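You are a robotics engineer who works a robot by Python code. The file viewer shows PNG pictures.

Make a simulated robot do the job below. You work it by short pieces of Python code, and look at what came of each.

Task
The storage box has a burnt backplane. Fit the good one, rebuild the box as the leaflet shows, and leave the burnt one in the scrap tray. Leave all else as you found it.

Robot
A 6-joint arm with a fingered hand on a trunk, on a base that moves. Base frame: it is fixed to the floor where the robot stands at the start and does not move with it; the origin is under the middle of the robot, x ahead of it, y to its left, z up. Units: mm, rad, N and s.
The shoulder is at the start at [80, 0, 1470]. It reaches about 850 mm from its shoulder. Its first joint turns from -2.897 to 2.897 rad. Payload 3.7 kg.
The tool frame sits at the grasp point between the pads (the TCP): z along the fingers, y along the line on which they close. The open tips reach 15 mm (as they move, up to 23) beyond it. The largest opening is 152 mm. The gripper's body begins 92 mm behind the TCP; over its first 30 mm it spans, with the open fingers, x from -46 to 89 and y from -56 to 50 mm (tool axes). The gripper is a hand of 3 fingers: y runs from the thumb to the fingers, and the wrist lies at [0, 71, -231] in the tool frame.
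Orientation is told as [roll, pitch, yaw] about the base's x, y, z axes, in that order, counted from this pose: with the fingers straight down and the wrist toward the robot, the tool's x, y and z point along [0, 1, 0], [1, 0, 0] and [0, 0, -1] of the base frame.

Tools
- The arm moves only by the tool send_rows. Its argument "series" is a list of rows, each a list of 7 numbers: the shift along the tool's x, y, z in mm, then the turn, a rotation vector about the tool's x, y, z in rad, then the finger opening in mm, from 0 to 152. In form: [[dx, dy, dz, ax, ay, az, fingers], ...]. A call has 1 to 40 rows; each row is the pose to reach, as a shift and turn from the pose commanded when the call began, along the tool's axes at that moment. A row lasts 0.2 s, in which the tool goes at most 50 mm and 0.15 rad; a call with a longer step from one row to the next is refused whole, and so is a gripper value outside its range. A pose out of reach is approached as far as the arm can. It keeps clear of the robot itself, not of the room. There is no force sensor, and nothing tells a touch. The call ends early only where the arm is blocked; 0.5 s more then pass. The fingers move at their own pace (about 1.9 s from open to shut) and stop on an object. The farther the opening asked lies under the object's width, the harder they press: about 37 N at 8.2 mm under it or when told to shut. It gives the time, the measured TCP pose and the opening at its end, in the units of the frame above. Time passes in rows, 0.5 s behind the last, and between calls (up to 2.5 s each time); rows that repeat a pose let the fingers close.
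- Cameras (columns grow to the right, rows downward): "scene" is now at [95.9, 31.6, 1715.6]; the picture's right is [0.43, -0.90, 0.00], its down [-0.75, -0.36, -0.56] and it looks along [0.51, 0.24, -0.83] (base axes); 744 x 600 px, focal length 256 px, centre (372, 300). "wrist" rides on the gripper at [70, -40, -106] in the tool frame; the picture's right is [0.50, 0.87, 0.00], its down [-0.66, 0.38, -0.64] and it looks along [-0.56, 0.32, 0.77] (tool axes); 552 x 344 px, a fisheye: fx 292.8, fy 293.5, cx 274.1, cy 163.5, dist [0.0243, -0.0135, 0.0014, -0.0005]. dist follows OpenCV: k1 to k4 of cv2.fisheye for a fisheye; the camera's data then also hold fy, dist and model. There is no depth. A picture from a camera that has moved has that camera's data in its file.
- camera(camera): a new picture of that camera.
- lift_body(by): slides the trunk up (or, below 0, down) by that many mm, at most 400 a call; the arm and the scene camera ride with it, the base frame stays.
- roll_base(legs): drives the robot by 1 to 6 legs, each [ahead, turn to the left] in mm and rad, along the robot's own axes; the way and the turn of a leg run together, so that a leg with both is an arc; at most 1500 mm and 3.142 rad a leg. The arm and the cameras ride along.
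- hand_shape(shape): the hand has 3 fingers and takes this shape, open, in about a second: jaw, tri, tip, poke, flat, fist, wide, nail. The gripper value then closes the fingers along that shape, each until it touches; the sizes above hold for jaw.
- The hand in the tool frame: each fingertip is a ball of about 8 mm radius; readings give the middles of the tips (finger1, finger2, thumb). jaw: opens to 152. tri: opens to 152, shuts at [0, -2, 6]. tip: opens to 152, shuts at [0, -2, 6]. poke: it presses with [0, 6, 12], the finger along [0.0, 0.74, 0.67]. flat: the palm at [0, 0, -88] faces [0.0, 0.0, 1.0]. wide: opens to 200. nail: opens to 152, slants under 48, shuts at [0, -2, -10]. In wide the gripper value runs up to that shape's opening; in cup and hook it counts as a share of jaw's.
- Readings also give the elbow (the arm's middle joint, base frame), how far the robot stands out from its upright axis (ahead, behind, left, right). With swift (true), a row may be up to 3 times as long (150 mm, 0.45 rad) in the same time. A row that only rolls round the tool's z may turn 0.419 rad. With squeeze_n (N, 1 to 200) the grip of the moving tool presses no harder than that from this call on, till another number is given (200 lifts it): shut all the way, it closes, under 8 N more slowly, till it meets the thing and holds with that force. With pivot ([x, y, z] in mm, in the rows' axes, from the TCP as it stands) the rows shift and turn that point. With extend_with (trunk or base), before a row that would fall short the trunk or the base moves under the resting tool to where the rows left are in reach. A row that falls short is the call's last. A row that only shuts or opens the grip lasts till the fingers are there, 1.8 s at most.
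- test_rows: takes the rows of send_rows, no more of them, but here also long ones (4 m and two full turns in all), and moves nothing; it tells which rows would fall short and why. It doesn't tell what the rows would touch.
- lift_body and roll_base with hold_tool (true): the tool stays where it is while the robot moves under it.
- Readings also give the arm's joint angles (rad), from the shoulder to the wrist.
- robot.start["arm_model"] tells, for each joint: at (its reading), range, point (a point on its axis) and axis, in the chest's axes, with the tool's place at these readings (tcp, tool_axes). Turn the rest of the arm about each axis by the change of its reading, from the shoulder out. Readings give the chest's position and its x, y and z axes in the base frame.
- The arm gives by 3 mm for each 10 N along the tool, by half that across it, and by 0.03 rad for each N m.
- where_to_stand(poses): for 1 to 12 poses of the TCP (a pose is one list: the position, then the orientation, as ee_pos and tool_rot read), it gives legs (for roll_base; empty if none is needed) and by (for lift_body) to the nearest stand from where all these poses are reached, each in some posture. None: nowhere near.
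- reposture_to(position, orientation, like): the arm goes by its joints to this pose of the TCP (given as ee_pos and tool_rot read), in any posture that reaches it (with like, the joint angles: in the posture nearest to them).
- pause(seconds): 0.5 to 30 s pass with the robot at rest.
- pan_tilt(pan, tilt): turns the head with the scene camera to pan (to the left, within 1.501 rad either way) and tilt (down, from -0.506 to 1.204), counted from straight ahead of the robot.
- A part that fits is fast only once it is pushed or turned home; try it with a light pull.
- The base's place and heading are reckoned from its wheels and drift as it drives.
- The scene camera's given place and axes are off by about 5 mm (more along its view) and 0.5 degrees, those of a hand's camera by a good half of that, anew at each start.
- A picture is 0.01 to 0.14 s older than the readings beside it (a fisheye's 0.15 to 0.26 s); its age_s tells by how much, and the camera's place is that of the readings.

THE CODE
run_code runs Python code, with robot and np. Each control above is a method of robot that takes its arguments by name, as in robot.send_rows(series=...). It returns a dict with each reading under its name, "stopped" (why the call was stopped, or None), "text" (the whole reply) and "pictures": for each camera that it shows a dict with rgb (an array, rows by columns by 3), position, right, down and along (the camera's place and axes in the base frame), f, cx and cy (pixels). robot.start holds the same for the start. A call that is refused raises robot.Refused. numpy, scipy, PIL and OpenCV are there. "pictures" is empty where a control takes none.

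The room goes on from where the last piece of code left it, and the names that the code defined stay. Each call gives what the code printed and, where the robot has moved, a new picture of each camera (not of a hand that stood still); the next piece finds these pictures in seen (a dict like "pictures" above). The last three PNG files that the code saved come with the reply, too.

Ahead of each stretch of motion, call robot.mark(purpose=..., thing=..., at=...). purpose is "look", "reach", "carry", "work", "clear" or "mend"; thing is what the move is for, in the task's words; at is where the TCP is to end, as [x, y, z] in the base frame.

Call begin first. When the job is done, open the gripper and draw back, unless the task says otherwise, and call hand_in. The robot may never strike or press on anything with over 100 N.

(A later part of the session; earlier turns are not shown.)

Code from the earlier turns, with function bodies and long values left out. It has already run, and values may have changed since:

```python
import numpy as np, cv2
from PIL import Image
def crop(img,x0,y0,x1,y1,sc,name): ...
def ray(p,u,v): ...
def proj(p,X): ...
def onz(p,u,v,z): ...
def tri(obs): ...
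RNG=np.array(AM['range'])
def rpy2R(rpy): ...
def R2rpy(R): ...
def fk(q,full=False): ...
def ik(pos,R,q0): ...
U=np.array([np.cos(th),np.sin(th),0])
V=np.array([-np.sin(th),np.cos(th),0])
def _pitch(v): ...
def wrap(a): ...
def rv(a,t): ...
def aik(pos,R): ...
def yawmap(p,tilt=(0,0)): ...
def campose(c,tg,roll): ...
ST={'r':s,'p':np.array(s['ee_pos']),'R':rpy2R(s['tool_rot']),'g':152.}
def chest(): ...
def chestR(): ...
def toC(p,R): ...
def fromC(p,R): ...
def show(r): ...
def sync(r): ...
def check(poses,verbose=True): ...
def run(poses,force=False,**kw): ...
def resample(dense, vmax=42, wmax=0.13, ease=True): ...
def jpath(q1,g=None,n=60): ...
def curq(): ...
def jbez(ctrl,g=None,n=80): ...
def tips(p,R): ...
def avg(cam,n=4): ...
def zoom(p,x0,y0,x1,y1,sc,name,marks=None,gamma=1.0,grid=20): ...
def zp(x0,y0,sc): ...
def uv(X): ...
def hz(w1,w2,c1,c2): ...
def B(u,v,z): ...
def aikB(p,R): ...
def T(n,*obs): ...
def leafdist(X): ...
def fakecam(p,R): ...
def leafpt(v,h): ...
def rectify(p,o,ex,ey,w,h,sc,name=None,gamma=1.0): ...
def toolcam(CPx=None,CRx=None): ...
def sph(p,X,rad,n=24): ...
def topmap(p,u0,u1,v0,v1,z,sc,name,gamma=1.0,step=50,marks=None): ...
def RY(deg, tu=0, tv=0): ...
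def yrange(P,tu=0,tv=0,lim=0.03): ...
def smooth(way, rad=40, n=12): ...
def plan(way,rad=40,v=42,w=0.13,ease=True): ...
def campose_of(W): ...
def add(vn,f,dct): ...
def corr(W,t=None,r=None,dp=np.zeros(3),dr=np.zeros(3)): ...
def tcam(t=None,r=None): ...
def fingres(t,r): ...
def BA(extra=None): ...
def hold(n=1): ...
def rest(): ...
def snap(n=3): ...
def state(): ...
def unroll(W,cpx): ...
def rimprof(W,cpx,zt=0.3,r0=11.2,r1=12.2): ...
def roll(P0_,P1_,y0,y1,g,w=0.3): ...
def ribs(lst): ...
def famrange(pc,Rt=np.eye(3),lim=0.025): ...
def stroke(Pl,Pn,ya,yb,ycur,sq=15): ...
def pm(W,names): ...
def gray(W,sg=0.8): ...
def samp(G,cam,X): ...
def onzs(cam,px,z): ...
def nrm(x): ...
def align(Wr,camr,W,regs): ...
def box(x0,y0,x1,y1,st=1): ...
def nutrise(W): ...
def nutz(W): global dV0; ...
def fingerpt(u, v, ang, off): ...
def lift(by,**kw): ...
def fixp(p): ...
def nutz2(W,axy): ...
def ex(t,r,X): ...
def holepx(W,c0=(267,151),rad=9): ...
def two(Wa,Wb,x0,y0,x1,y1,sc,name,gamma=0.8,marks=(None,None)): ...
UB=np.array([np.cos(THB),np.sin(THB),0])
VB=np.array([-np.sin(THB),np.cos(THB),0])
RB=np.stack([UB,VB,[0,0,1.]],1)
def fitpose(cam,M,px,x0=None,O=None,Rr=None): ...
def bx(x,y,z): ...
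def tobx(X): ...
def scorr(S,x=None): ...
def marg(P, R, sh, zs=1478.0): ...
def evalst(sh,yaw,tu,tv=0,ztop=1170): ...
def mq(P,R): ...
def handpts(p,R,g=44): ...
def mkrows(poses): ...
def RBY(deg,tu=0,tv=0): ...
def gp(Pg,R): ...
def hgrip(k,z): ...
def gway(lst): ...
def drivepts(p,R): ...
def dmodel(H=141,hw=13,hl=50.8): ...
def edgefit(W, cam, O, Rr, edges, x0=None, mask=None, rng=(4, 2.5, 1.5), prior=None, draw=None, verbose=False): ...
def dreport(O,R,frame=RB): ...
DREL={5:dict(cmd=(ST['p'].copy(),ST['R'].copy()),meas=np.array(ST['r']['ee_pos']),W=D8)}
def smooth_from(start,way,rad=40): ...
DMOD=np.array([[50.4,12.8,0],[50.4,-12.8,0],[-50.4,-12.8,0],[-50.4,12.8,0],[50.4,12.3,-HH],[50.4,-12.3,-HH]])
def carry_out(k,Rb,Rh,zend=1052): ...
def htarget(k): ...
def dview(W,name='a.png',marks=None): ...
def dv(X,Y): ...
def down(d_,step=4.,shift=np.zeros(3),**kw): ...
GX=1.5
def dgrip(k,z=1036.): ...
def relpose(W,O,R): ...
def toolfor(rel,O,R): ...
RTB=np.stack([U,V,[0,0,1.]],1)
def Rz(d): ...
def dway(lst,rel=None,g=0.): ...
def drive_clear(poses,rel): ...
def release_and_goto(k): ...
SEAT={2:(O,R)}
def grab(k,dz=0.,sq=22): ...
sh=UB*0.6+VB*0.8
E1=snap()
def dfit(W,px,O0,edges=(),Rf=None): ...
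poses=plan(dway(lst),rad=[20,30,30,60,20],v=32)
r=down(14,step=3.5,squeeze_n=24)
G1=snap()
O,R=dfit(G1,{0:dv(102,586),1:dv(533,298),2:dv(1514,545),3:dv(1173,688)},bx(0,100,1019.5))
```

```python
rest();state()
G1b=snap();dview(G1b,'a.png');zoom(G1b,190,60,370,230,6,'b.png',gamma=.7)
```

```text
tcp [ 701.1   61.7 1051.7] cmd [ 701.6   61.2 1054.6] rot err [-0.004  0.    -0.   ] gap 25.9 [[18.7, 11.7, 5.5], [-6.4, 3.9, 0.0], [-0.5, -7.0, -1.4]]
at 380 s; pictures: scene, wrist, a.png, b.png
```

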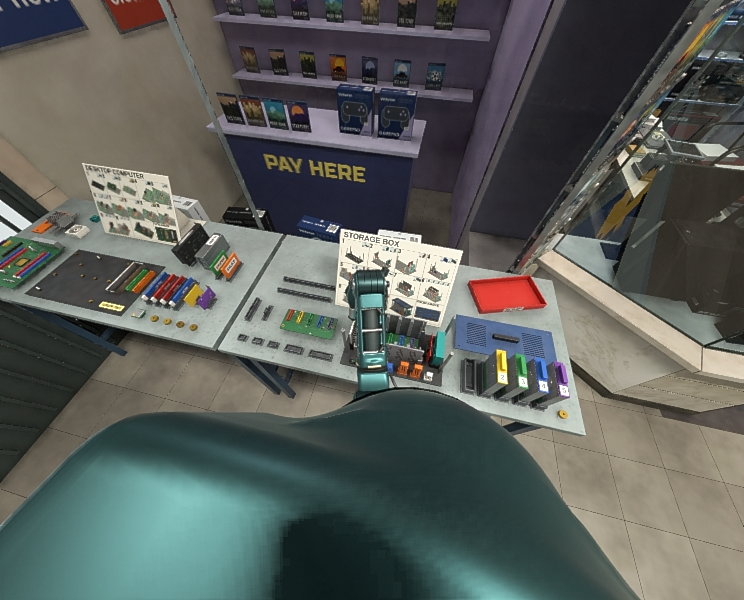

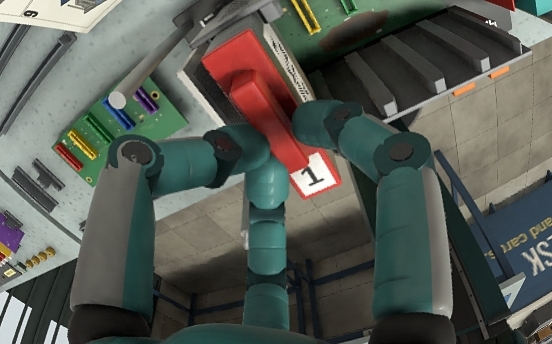

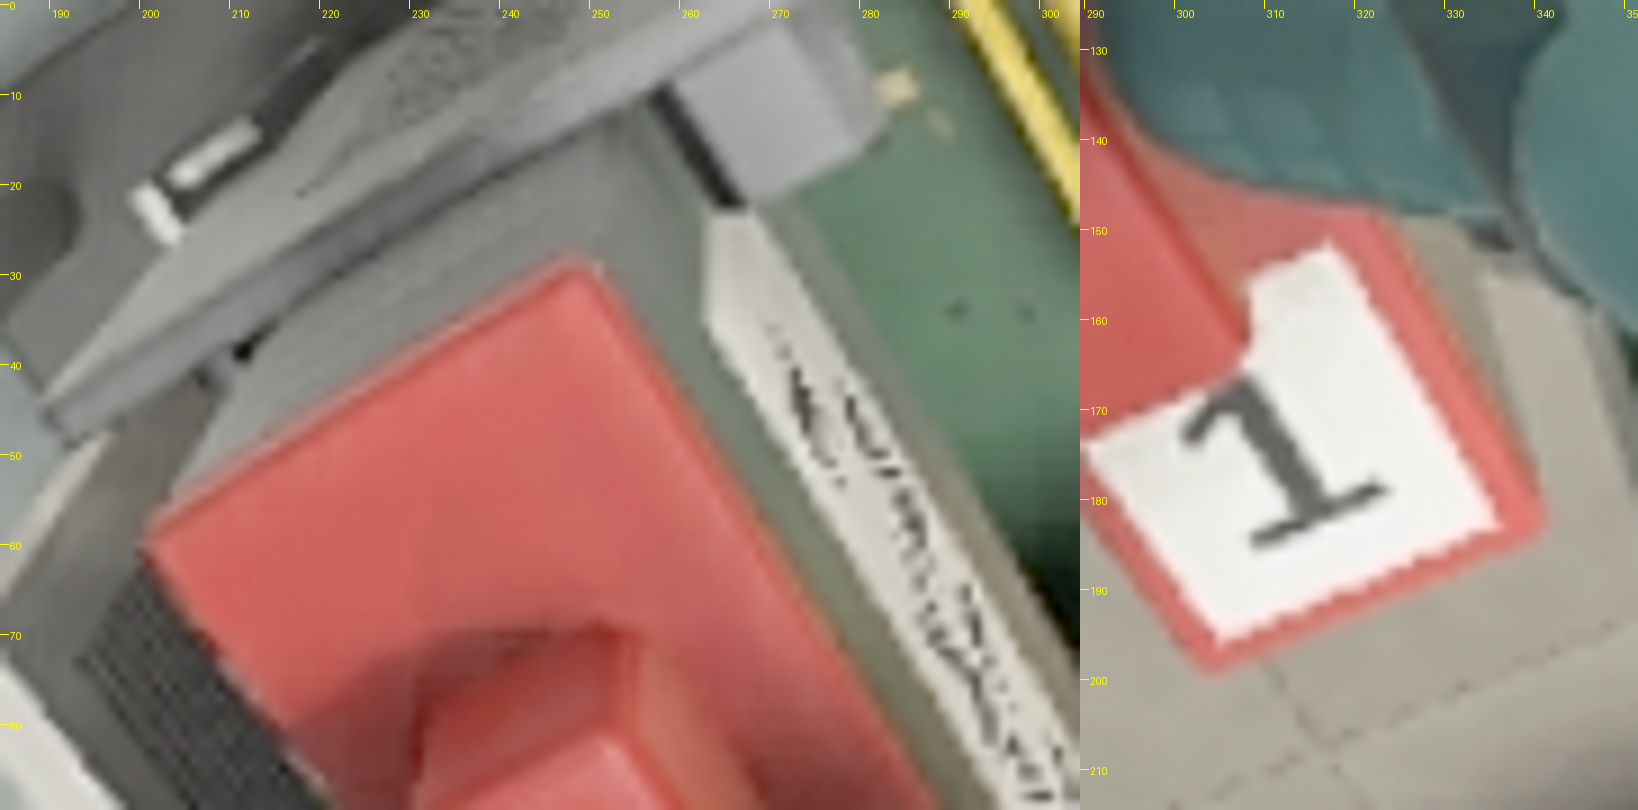

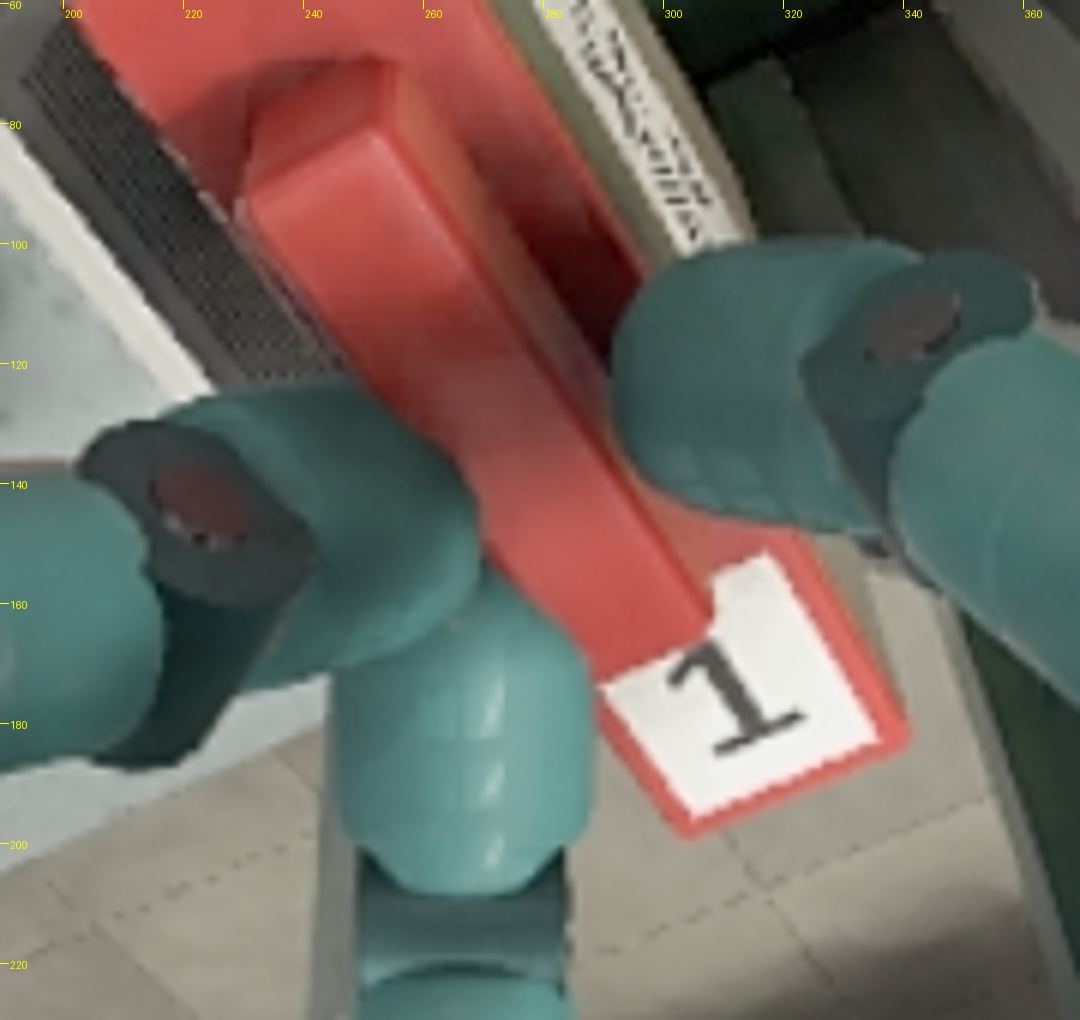

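```python
O,R=dfit(G1b,{0:dv(140,536),1:dv(583,252),2:dv(1551,527),3:dv(1210,678)},bx(0,100,1036),edges=[((0,4),dv(228,400))])
print(relpose(G1b,O,R)[0])
```

```text
('top', array([ 701.6,   53. , 1036.3]), 'bottom', array([699.1,  55.8, 905.4]), 'rot', array([1.22, 1.1 , 0.04])) box top [   1.5  102.6 1036.3] box [ -1.  105.4 905.4] res 0.41
[ 6.593  3.758 18.601]
at 380 s; pictures: none, as the robot has not moved
```

```python
Rg=RBY(210,0,-2)
robot.mark(purpose='mend',thing='drive 1',at=[float(x) for x in bx(GX,108,1036)])
pa=ST['p'].copy()
poses=[(pa+[0,0,-d_]-VB*1.5,Rg,0.) for d_ in (4,9,14,18)]
run(poses,squeeze_n=22)
poses=[(bx(GX,107.5,1038.5),RBY(210,0,-1),22.),(bx(GX,106,1039),RBY(210),34.),(bx(GX,106,1038.5),RBY(210),34.)]
run(poses,squeeze_n=15);state()
poses=[(bx(GX,107,1038.3),RBY(210),22.),(bx(GX,108.5,1038.3),RBY(210,0,-1),10.)]+[(bx(GX,110,1038),Rg,0.)]*2
run(poses,squeeze_n=22);rest();state()
```

```text
rows 4 margin 0.08 max dq 0.02 bad [] q end [-0.49  0.26  0.    1.87  0.13 -1.47  2.92]
{'stopped': None, 't': 381.6, 'ee_pos': [672.3, 211.3, 1034.3], 'tool_rot': [0.031, -0.02, -2.403], 'finger_gap': 25.7, 'joint angles': [-0.497, 0.267, 0.0, 1.857, 0.129, -1.457, 2.915], 'robot x, y, heading': [216.9, -1.4, -0.003], 'chest position': [218.0, 1.2, 1477.8]}
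meas-cmd [ 0.7 -0.1 -2.3] [-0.002  0.002 -0.   ]
rows 3 margin 0.091 max dq 0.03 bad [] q end [-0.46  0.26  0.    1.89  0.18 -1.47  2.91]
{'stopped': None, 't': 382.7, 'ee_pos': [673.1, 209.0, 1035.8], 'tool_rot': [-0.003, 0.003, -2.401], 'finger_gap': 33.3, 'joint angles': [-0.468, 0.26, 0.0, 1.871, 0.18, -1.452, 2.908], 'robot x, y, heading': [216.9, -1.4, -0.003], 'chest position': [216.0, -1.3, 1479.1]}
meas-cmd [ 0.8  0.9 -2.7] [ 0.004 -0.     0.001]
tcp [ 702.5   57.1 1035.8] cmd [ 701.5   56.4 1038.5] rot err [ 0.004 -0.     0.001] gap 33.3 [[21.9, 12.3, 6.7], [-24.1, 14.5, 7.4], [0.2, -26.3, 6.8]]
rows 4 margin 0.084 max dq 0.02 bad [] q end [-0.5   0.27  0.    1.86  0.13 -1.46  2.92]
{'stopped': None, 't': 384.1, 'ee_pos': [671.7, 211.1, 1034.8], 'tool_rot': [0.029, -0.019, -2.401], 'finger_gap': 18.1, 'joint angles': [-0.497, 0.267, 0.0, 1.857, 0.133, -1.457, 2.916], 'robot x, y, heading': [216.9, -1.4, -0.003], 'chest position': [216.3, -1.2, 1479.1]}
meas-cmd [ 0.2 -0.9 -3.2] [-0.     0.002  0.002]
tcp [ 701.4   59.6 1034.8] cmd [ 701.6   60.4 1038. ] rot err [-0.     0.002  0.002] gap 17.7 [[16.6, 10.2, 5.6], [-8.7, 5.1, 3.7], [0.4, -9.7, 2.9]]
at 385 s; pictures: scene, wrist
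```

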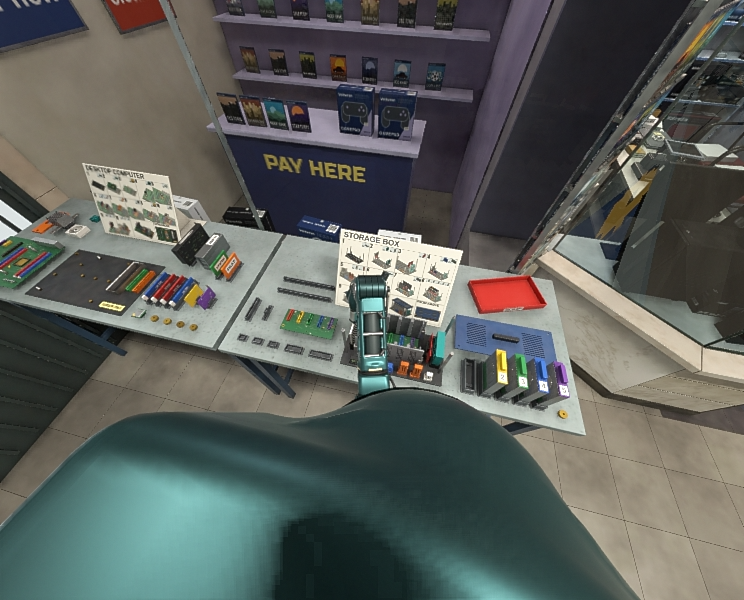

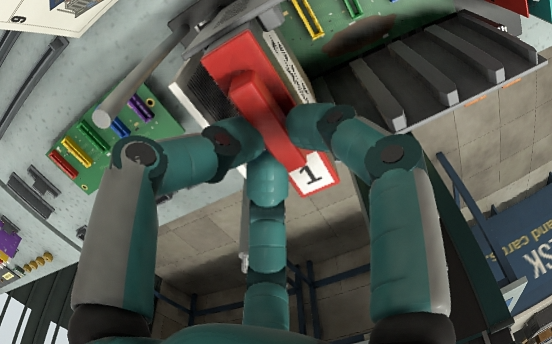

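```python
pa,Ra=ST['p'].copy(),ST['R'].copy();sh=-VB*1.3
robot.mark(purpose='carry',thing='drive 1',at=[float(x) for x in pa+sh+[0,0,130]])
poses=[(pa+sh*min(1,d_/8)+[0,0,d_],Ra,0.) for d_ in (2,5,9,14,20)]
poses+=resample(smooth_from(poses[-1],[(pa+sh+[0,0,130],Ra,0.)]),18)
run(poses,squeeze_n=24);rest();state()
E1=snap();dview(E1,'a.png')
```

```text
rows 14 margin 0.026 max dq 0.05 bad [] q end [-0.5   0.5   0.    2.07  0.14 -1.9   2.98]
{'stopped': None, 't': 388.5, 'ee_pos': [671.1, 212.2, 1165.2], 'tool_rot': [0.026, -0.02, -2.402], 'finger_gap': 18.5, 'joint angles': [-0.496, 0.499, 0.0, 2.073, 0.143, -1.901, 2.978], 'robot x, y, heading': [216.9, -1.4, -0.003], 'chest position': [217.0, -0.6, 1479.0]}
meas-cmd [-0.7  1.5 -2.8] [0.001 0.005 0.001]
tcp [ 700.9   60.7 1165.2] cmd [ 701.5   59.1 1168. ] rot err [0.001 0.005 0.001] gap 18.5 [[17.0, 9.3, 5.7], [-7.4, 4.2, 2.4], [0.1, -6.6, 0.7]]
at 389 s; pictures: scene, wrist, a.png
```

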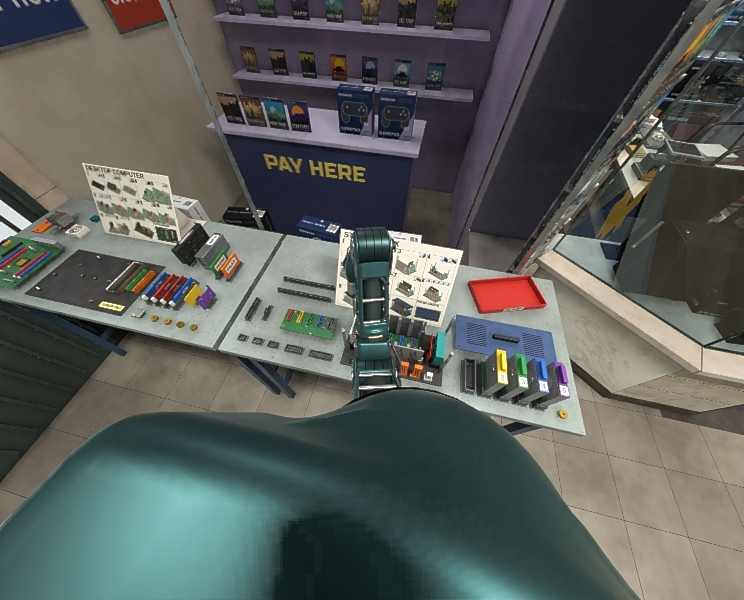

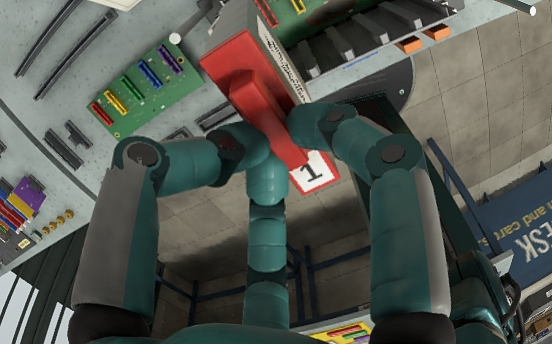

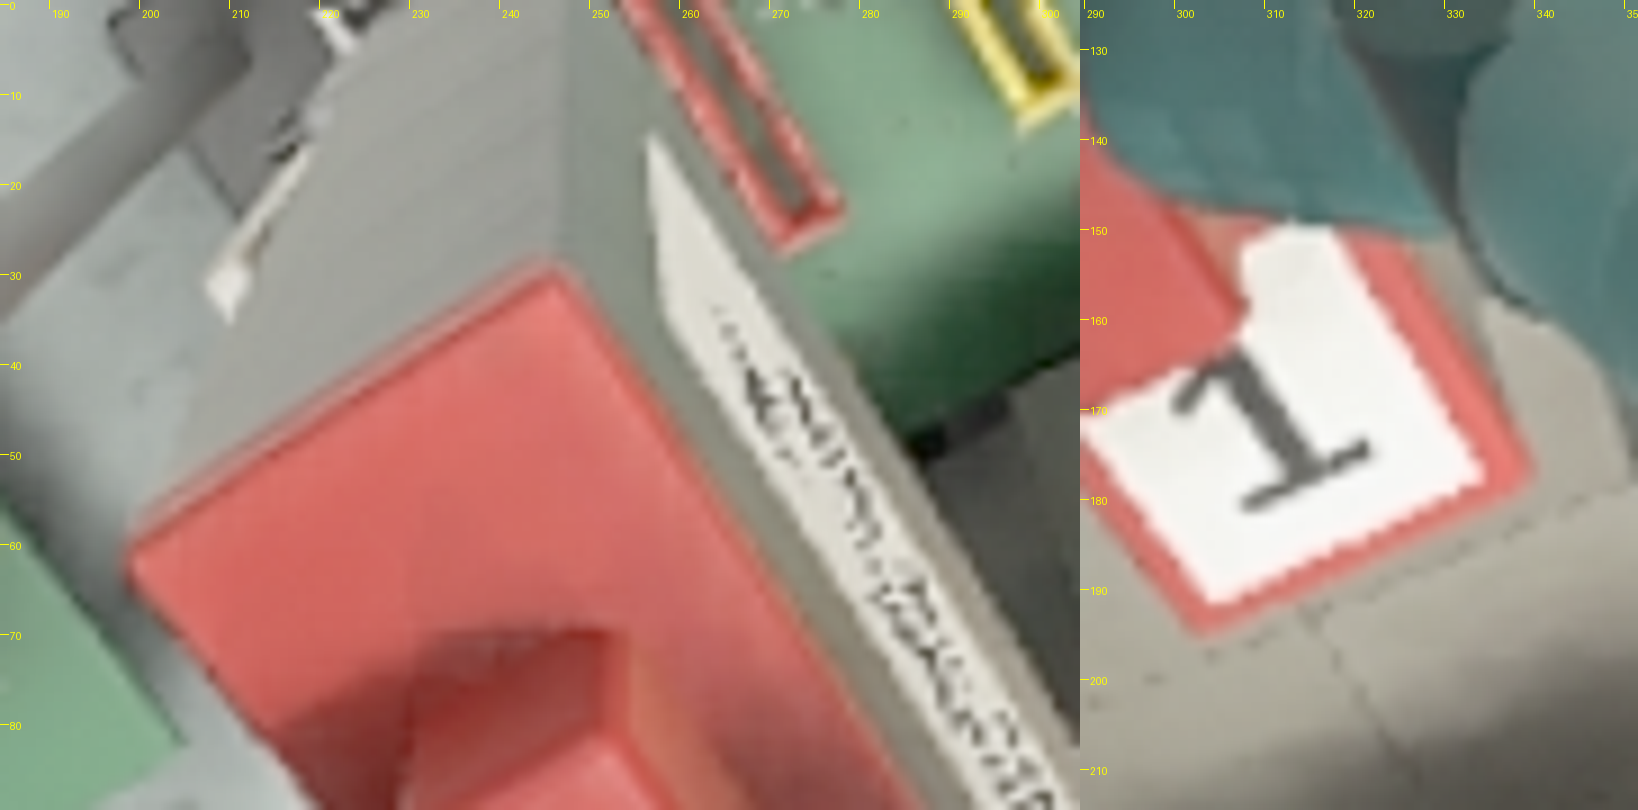

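```python
O,R=dfit(E1,{0:dv(120,548),1:dv(550,252),2:dv(1538,477),3:dv(1202,641),4:dv(360,50)},bx(0,100,1150),edges=[((0,4),dv(243,305)),((1,5),dv(566,10))])
REL=relpose(E1,O,R)
ht=B(648.8,-308.6,0)
lst=[(bx(26,70,1172),RB@Rz(1)),(bx(80,-100,1208),RB@Rz(-9)),(bx(78,-190,1208),RB@Rz(-10)),(B(725,-292,1180),RB@Rz(-6)),(ht+[0,0,1085],RTB),(ht+[0,0,1037],RTB)]
poses=plan(dway(lst),rad=[20,30,30,40,25],v=30);ok=check(poses);dc=drive_clear(poses,REL);print(dc,uv(poses[-1][0]))
if ok and dc>12:
    robot.mark(purpose='carry',thing='drive 1',at=[float(x) for x in poses[-1][0]-[0,0,36]])
    run(poses,squeeze_n=24);rest();state()
    E3=snap();dview(E3,'a.png')
```

```text
('top', array([ 702. ,   52.2, 1147.5]), 'bottom', array([ 707.1,   54.9, 1016.7]), 'rot', array([ 1.15, -2.22,  0.63])) box top [   2.   101.9 1147.5] box [   7.   104.5 1016.7] res 1.72
rows 21 margin 0.015 max dq 0.07 bad [] q end [ 0.48  0.39  0.    1.76  0.6  -1.82  2.17]
18.8 [ 649.2 -301.4 1057.3]
rows 21 margin 0.015 max dq 0.07 bad [] q end [ 0.48  0.39  0.    1.76  0.6  -1.82  2.17]
{'stopped': None, 't': 394.2, 'ee_pos': [698.3, -152.5, 1054.5], 'tool_rot': [0.026, -0.063, -2.41], 'finger_gap': 18.5, 'joint angles': [0.473, 0.386, 0.0, 1.765, 0.602, -1.822, 2.175], 'robot x, y, heading': [216.9, -1.4, -0.003], 'chest position': [216.9, -0.2, 1479.3]}
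meas-cmd [-1.  -0.1 -2.8] [ 0.     0.003 -0.001]
tcp [ 648.3 -301.2 1054.5] cmd [ 649.2 -301.4 1057.3] rot err [0.002 0.003 0.001] gap 18.5 [[17.0, 9.3, 5.7], [-7.4, 4.2, 2.4], [0.1, -6.6, 0.7]]
at 395 s; pictures: scene, wrist, a.png
```

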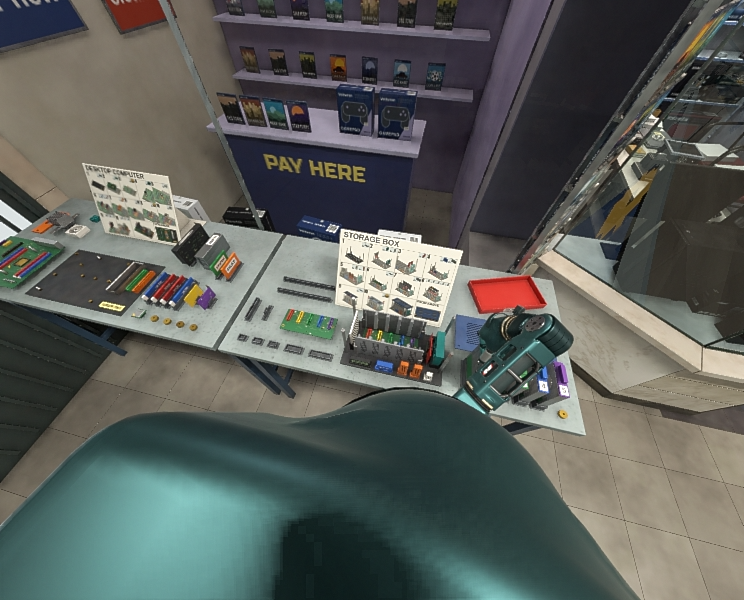

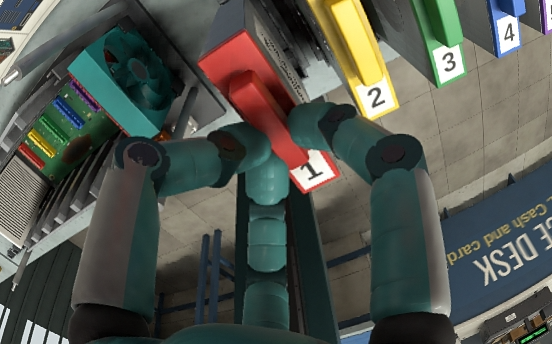

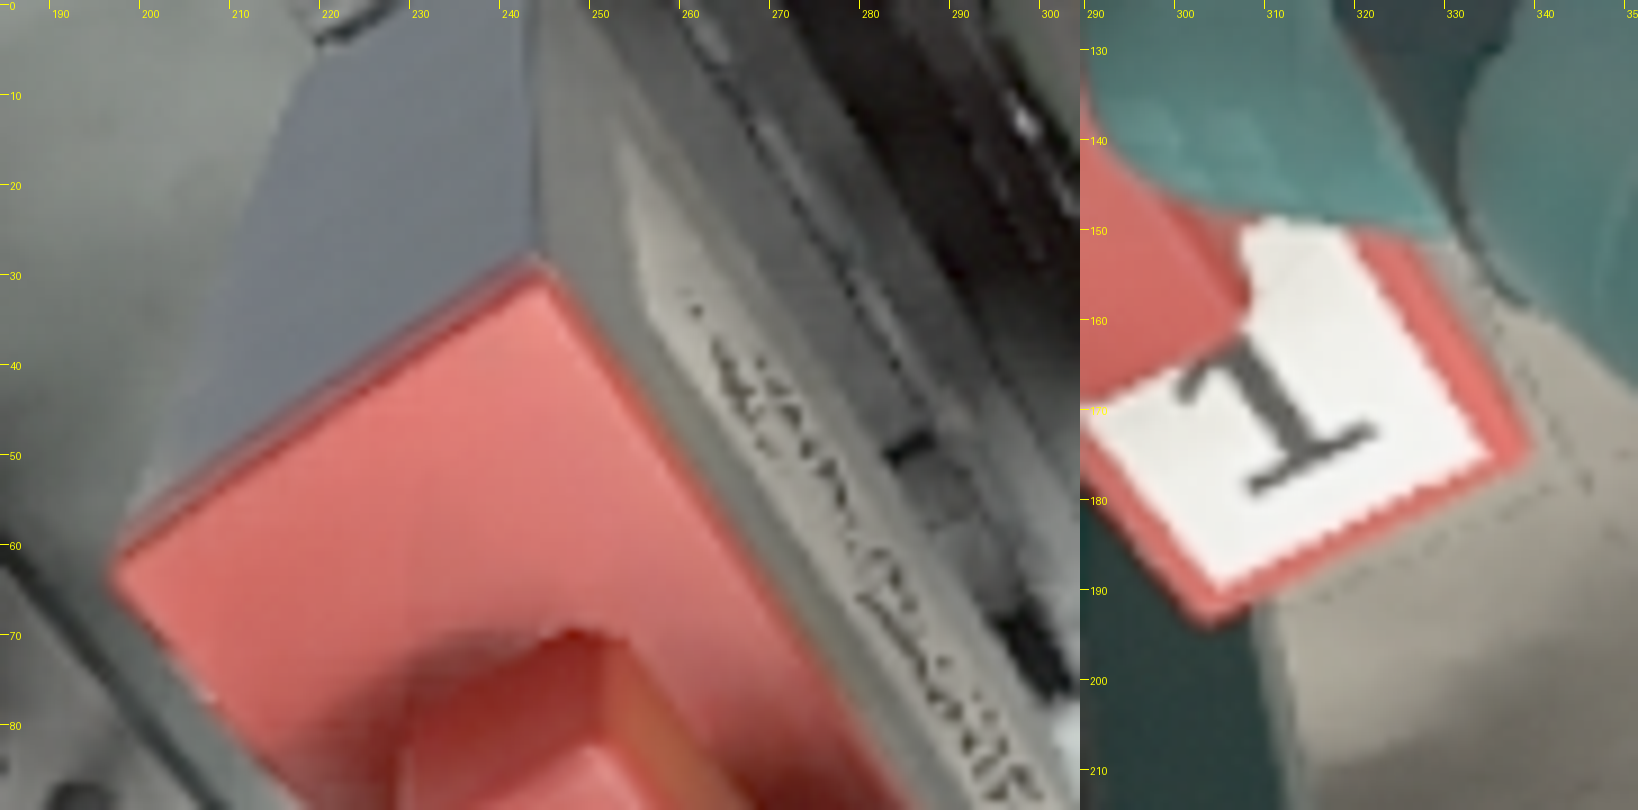

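```python
O,R=dfit(E3,{0:dv(100,560),1:dv(538,251),2:dv(1537,457),3:dv(1207,634),4:dv(316,54)},ht+[0,0,1035],edges=[((0,4),dv(238,225)),((1,5),dv(530,10))])
C=corr(E3)
hm=[ht+[0,0,891]+x*U+y*V for x in (51.5,-51.5) for y in (14,-14)]
zoom(E3,190,0,270,60,14,'a.png',gamma=.6,grid=10,marks=list(proj(C,hm))+list(proj(C,O+DMOD@R.T)))
```

```text
('top', array([ 647.5, -308.3, 1039. ]), 'bottom', array([ 649.7, -305.6,  908. ]), 'rot', array([ 1.21, -0.95,  0.82])) box top [ -50.9 -258.9 1039. ] box [ -48.7 -256.1  908. ] res 1.05
at 395 s; pictures: a.png
```

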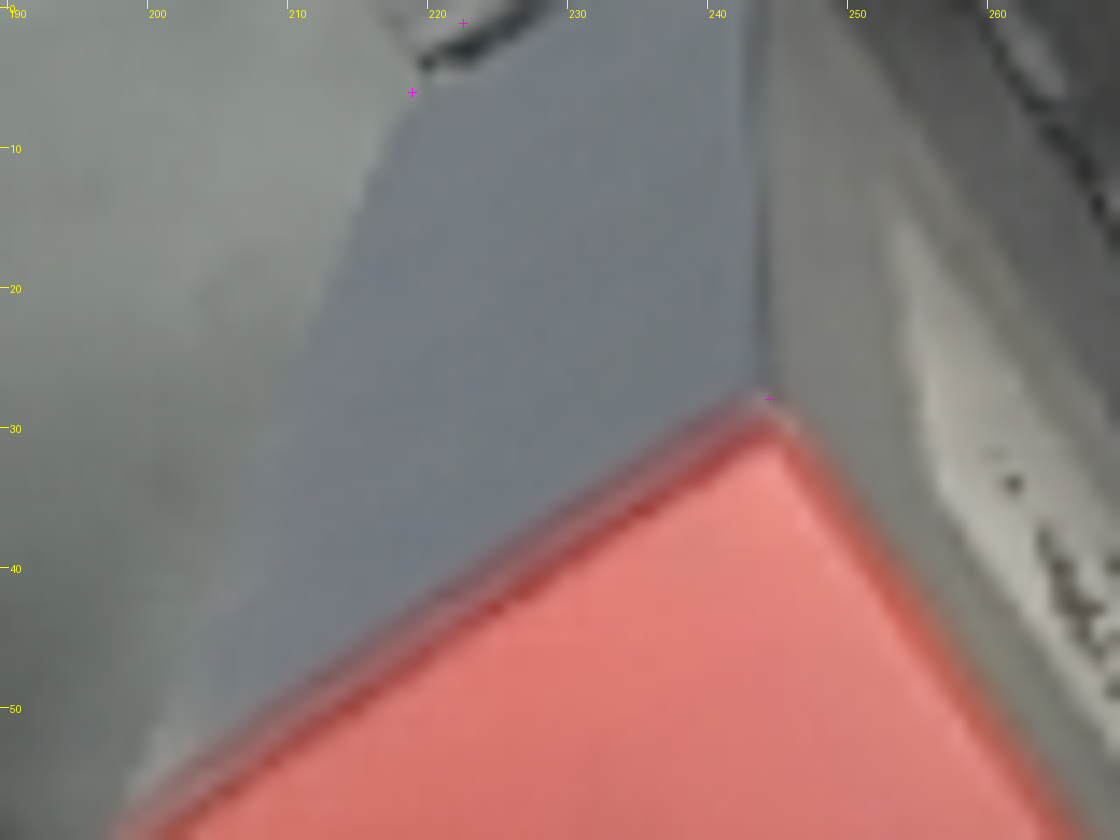

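```python
z_=zp(190,0,14)
print(uv(onz(C,*z_(420,66),891)),uv(onz(C,*z_(380,15),891)),uv(onz(C,*z_(545,5),891)),uv(hm[0]))
# neighbour drive 2's top as a cross-check
zoom(E3,290,0,420,140,7,'a.png',gamma=.7,grid=10,marks=proj(C,B(648.6,-363.6,1003)+DMOD@RTB.T))
```

```text
[ 699.5 -290.7  891. ] [ 703.8 -290.5  891. ] [ 698.4 -299.5  891. ] [ 700.3 -294.6  891. ]
at 395 s; pictures: a.png
```

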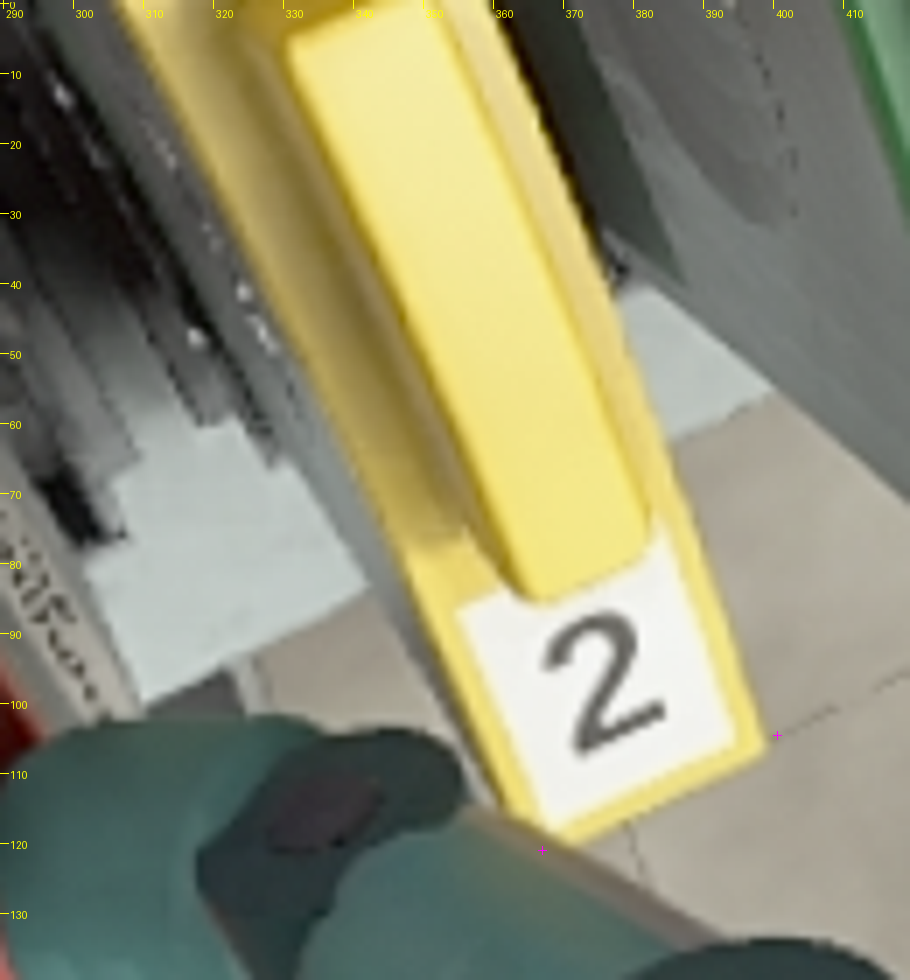

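```python
REL=relpose(E3,O,R)
tg=B(648.3,-308.2,0)
r=run(dway([(tg+[0,0,z],RTB) for z in (1037,1033,1029,1025,1021,1017,1013)]),squeeze_n=24)
if r['ee_pos'][2]-ST['p'][2]<-1.5:
    down(13,step=4,squeeze_n=24)
rest();state()
```

```text
rows 7 margin 0.193 max dq 0.04 bad [] q end [ 0.46  0.36  0.    1.7   0.56 -1.75  2.13]
{'stopped': None, 't': 396.4, 'ee_pos': [700.6, -151.4, 1028.9], 'tool_rot': [0.037, -0.083, -2.418], 'finger_gap': 18.5, 'joint angles': [0.456, 0.36, 0.0, 1.703, 0.559, -1.742, 2.135], 'robot x, y, heading': [216.9, -1.4, -0.003], 'chest position': [216.9, -0.1, 1479.2]}
meas-cmd [ 0.3  0.3 -2.3] [ 0.003 -0.001  0.002]
rows 4 margin 0.271 max dq 0.01 bad [] q end [ 0.46  0.35  0.    1.67  0.55 -1.71  2.11]
{'stopped': None, 't': 397.5, 'ee_pos': [700.1, -149.7, 1019.8], 'tool_rot': [0.039, -0.082, -2.42], 'finger_gap': 18.7, 'joint angles': [0.454, 0.351, 0.0, 1.677, 0.555, -1.709, 2.115], 'robot x, y, heading': [216.9, -1.4, -0.003], 'chest position': [215.1, -0.4, 1479.0]}
meas-cmd [-0.2  2.   1.6] [ 0.002 -0.003 -0.   ]
tcp [ 650.6 -299.  1019.7] cmd [ 650.3 -300.9 1018.2] rot err [ 0.001 -0.001 -0.   ] gap 18.7 [[17.0, 9.3, 5.7], [-7.4, 4.2, 2.4], [0.4, -7.1, 0.3]]
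at 398 s; pictures: scene, wrist
```

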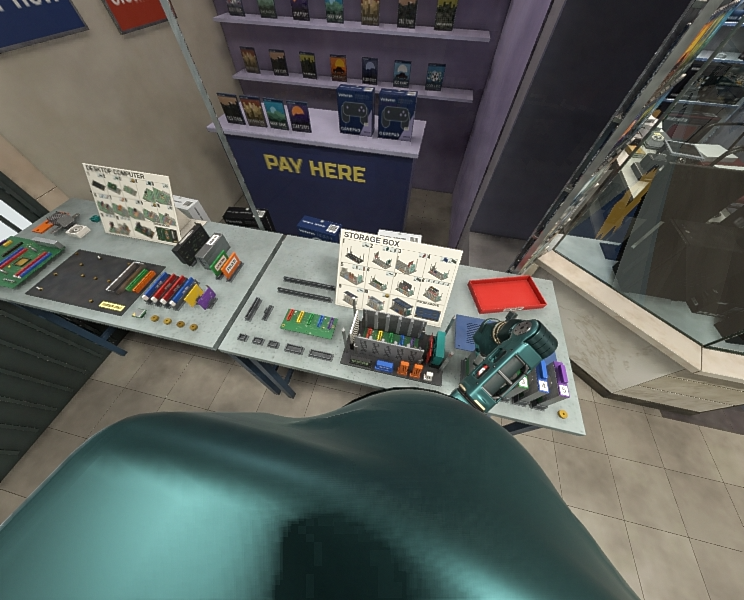

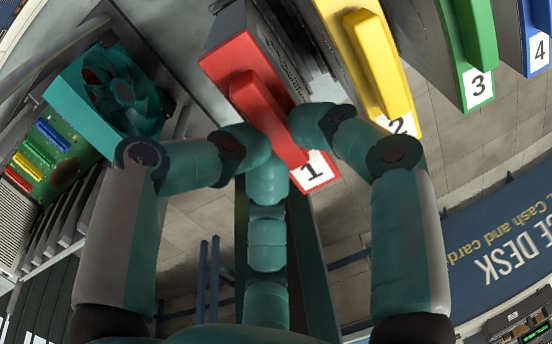

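```python
DREL[1]=(np.array(ST['r']['ee_pos']),ST['R'].copy())
S5=avg('scene',8);H1W=snap()
zoom(S5,330,290,460,395,11,'a.png',gamma=.7,grid=10)
zoom(S5,230,265,350,370,11,'b.png',gamma=.7,grid=10)
zoom(H1W,0,20,200,300,4.5,'c.png',gamma=.6,grid=20)
```

```text
at 398 s; pictures: a.png, b.png, c.png
```

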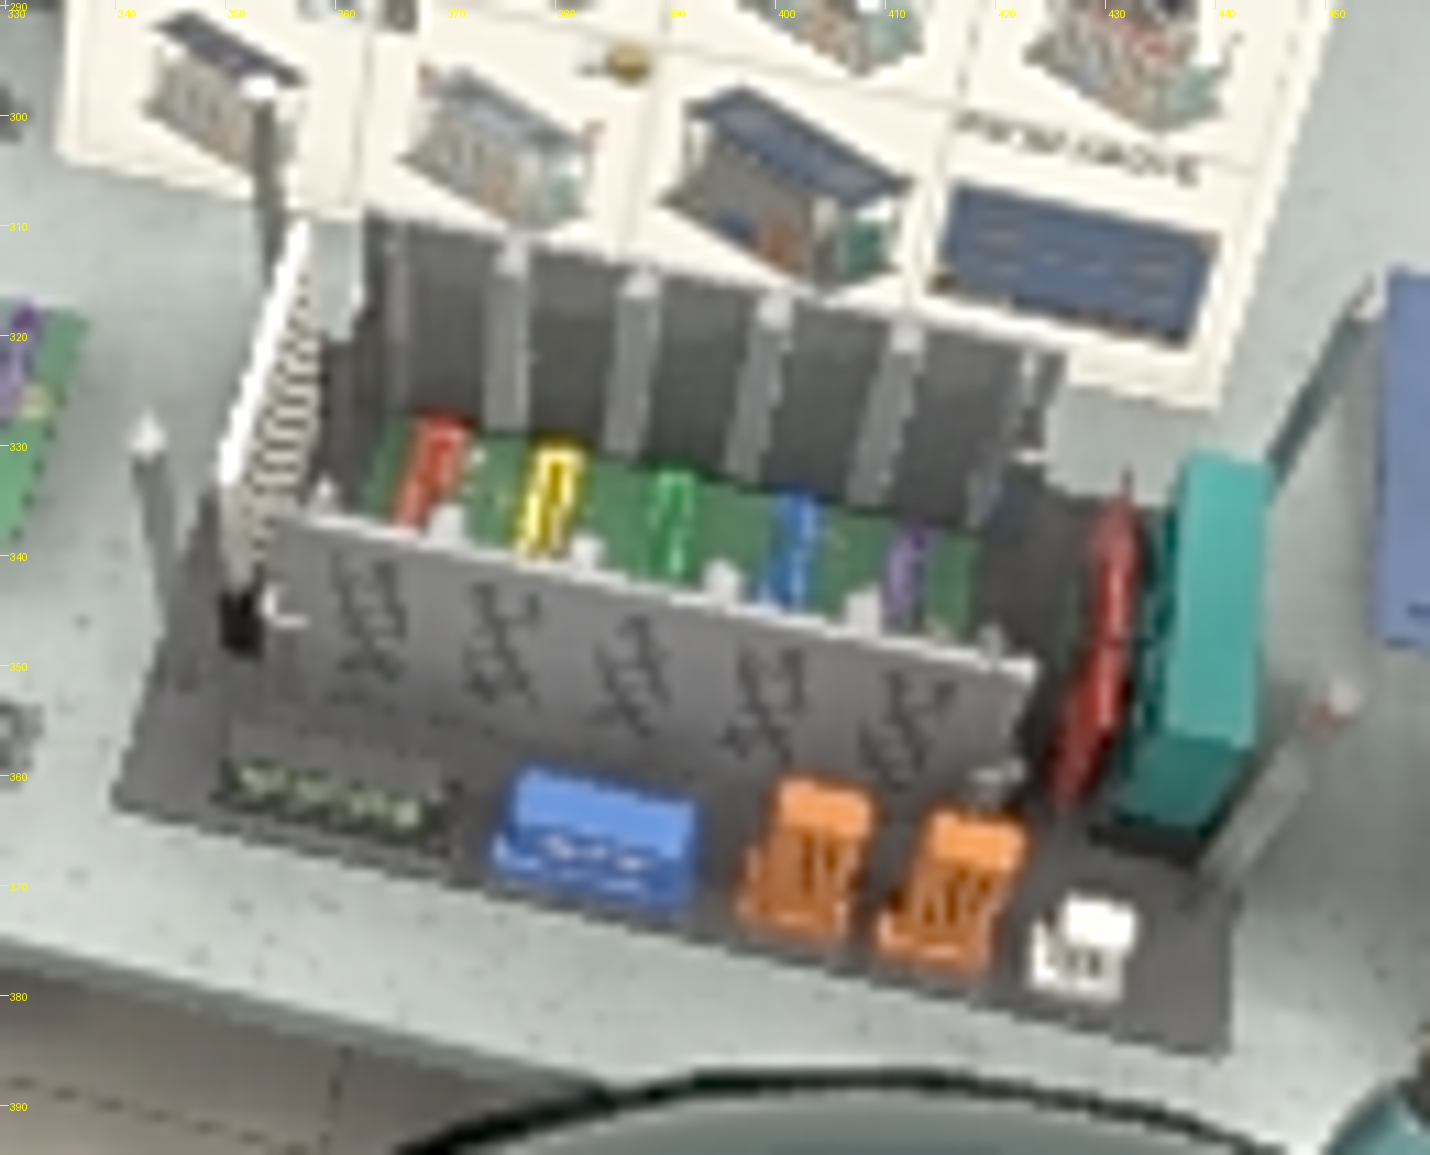

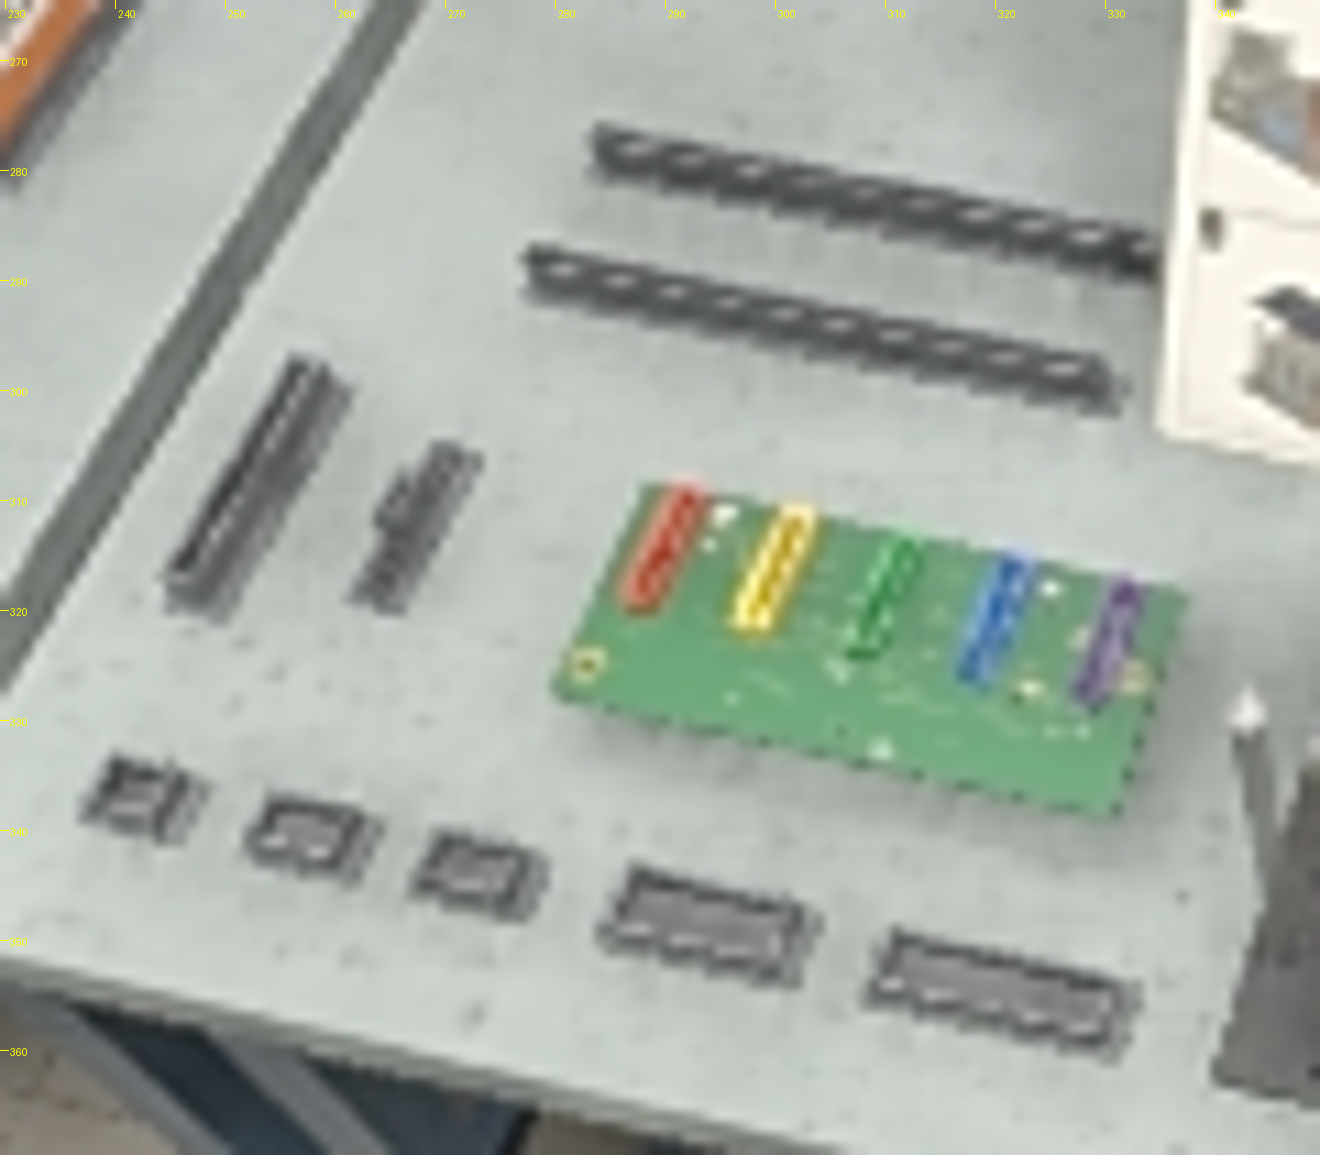

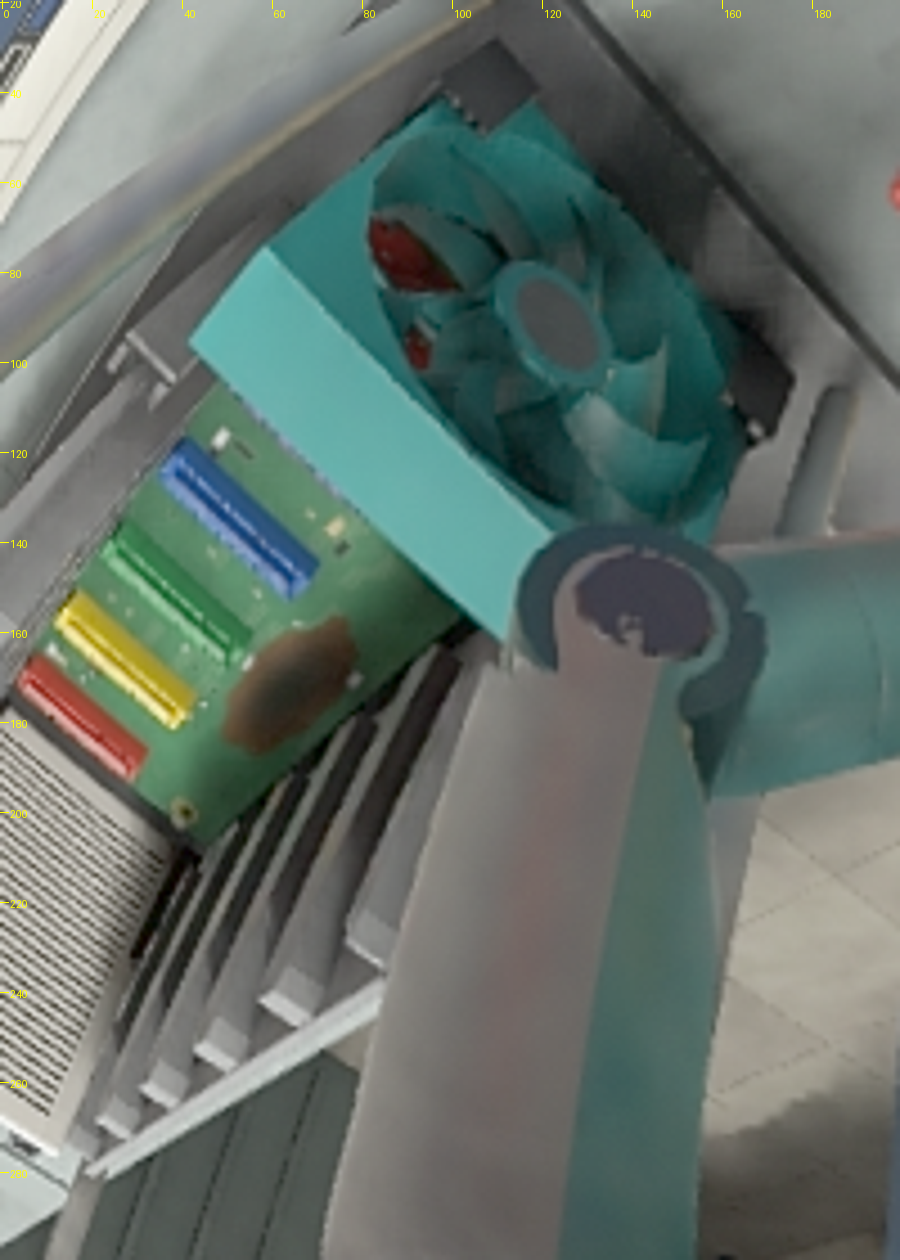

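```python
print(ST['r']['text'])
C1=corr(E1);SC5=scorr(S5)
a=topmap(C1,640,960,170,520,868,3,None,gamma=.8)
b=topmap(SC5,640,960,170,520,868,3,None,gamma=.8)
Image.fromarray(np.hstack([a,b])).save('a.png')
```

```text
t: 398.0
ee_pos: [700.2, -149.8, 1019.7]
tool_rot: [0.039, -0.084, -2.42]
finger_gap: 18.7
shape: jaw
fingertips: [[17.0, 9.3, 5.7], [-7.4, 4.2, 2.4], [0.4, -7.1, 0.3]]
joint angles: [0.454, 0.351, 0.0, 1.679, 0.553, -1.71, 2.117]
elbow: [433.0, -70.8, 1166.9]
trunk travel left (down, up): [-839.0, 1.0]
robot x, y, heading: [216.9, -1.4, -0.003]
stands out: [594.0, 268.0, 304.0, 304.0]
chest position: [215.5, -0.6, 1478.9]
chest axes: [[1.0, -0.0033, 0.0006], [0.0033, 1.0, -0.0001], [-0.0006, 0.0002, 1.0]]
head pan, tilt: [0.449, 0.976]
at 398 s; pictures: none, as the robot has not moved
```

View a.png

```text
The path a.png is not an absolute path, it should start with `/`. Maybe you meant /a.png?
```

```python
import os;print(os.getcwd())
Image.fromarray(np.hstack([a,b])).save('m.png')
zoom(E1,0,0,220,180,6,'b.png',gamma=.7)
```

```text
/workdir/runs/start0
at 398 s; pictures: b.png
```

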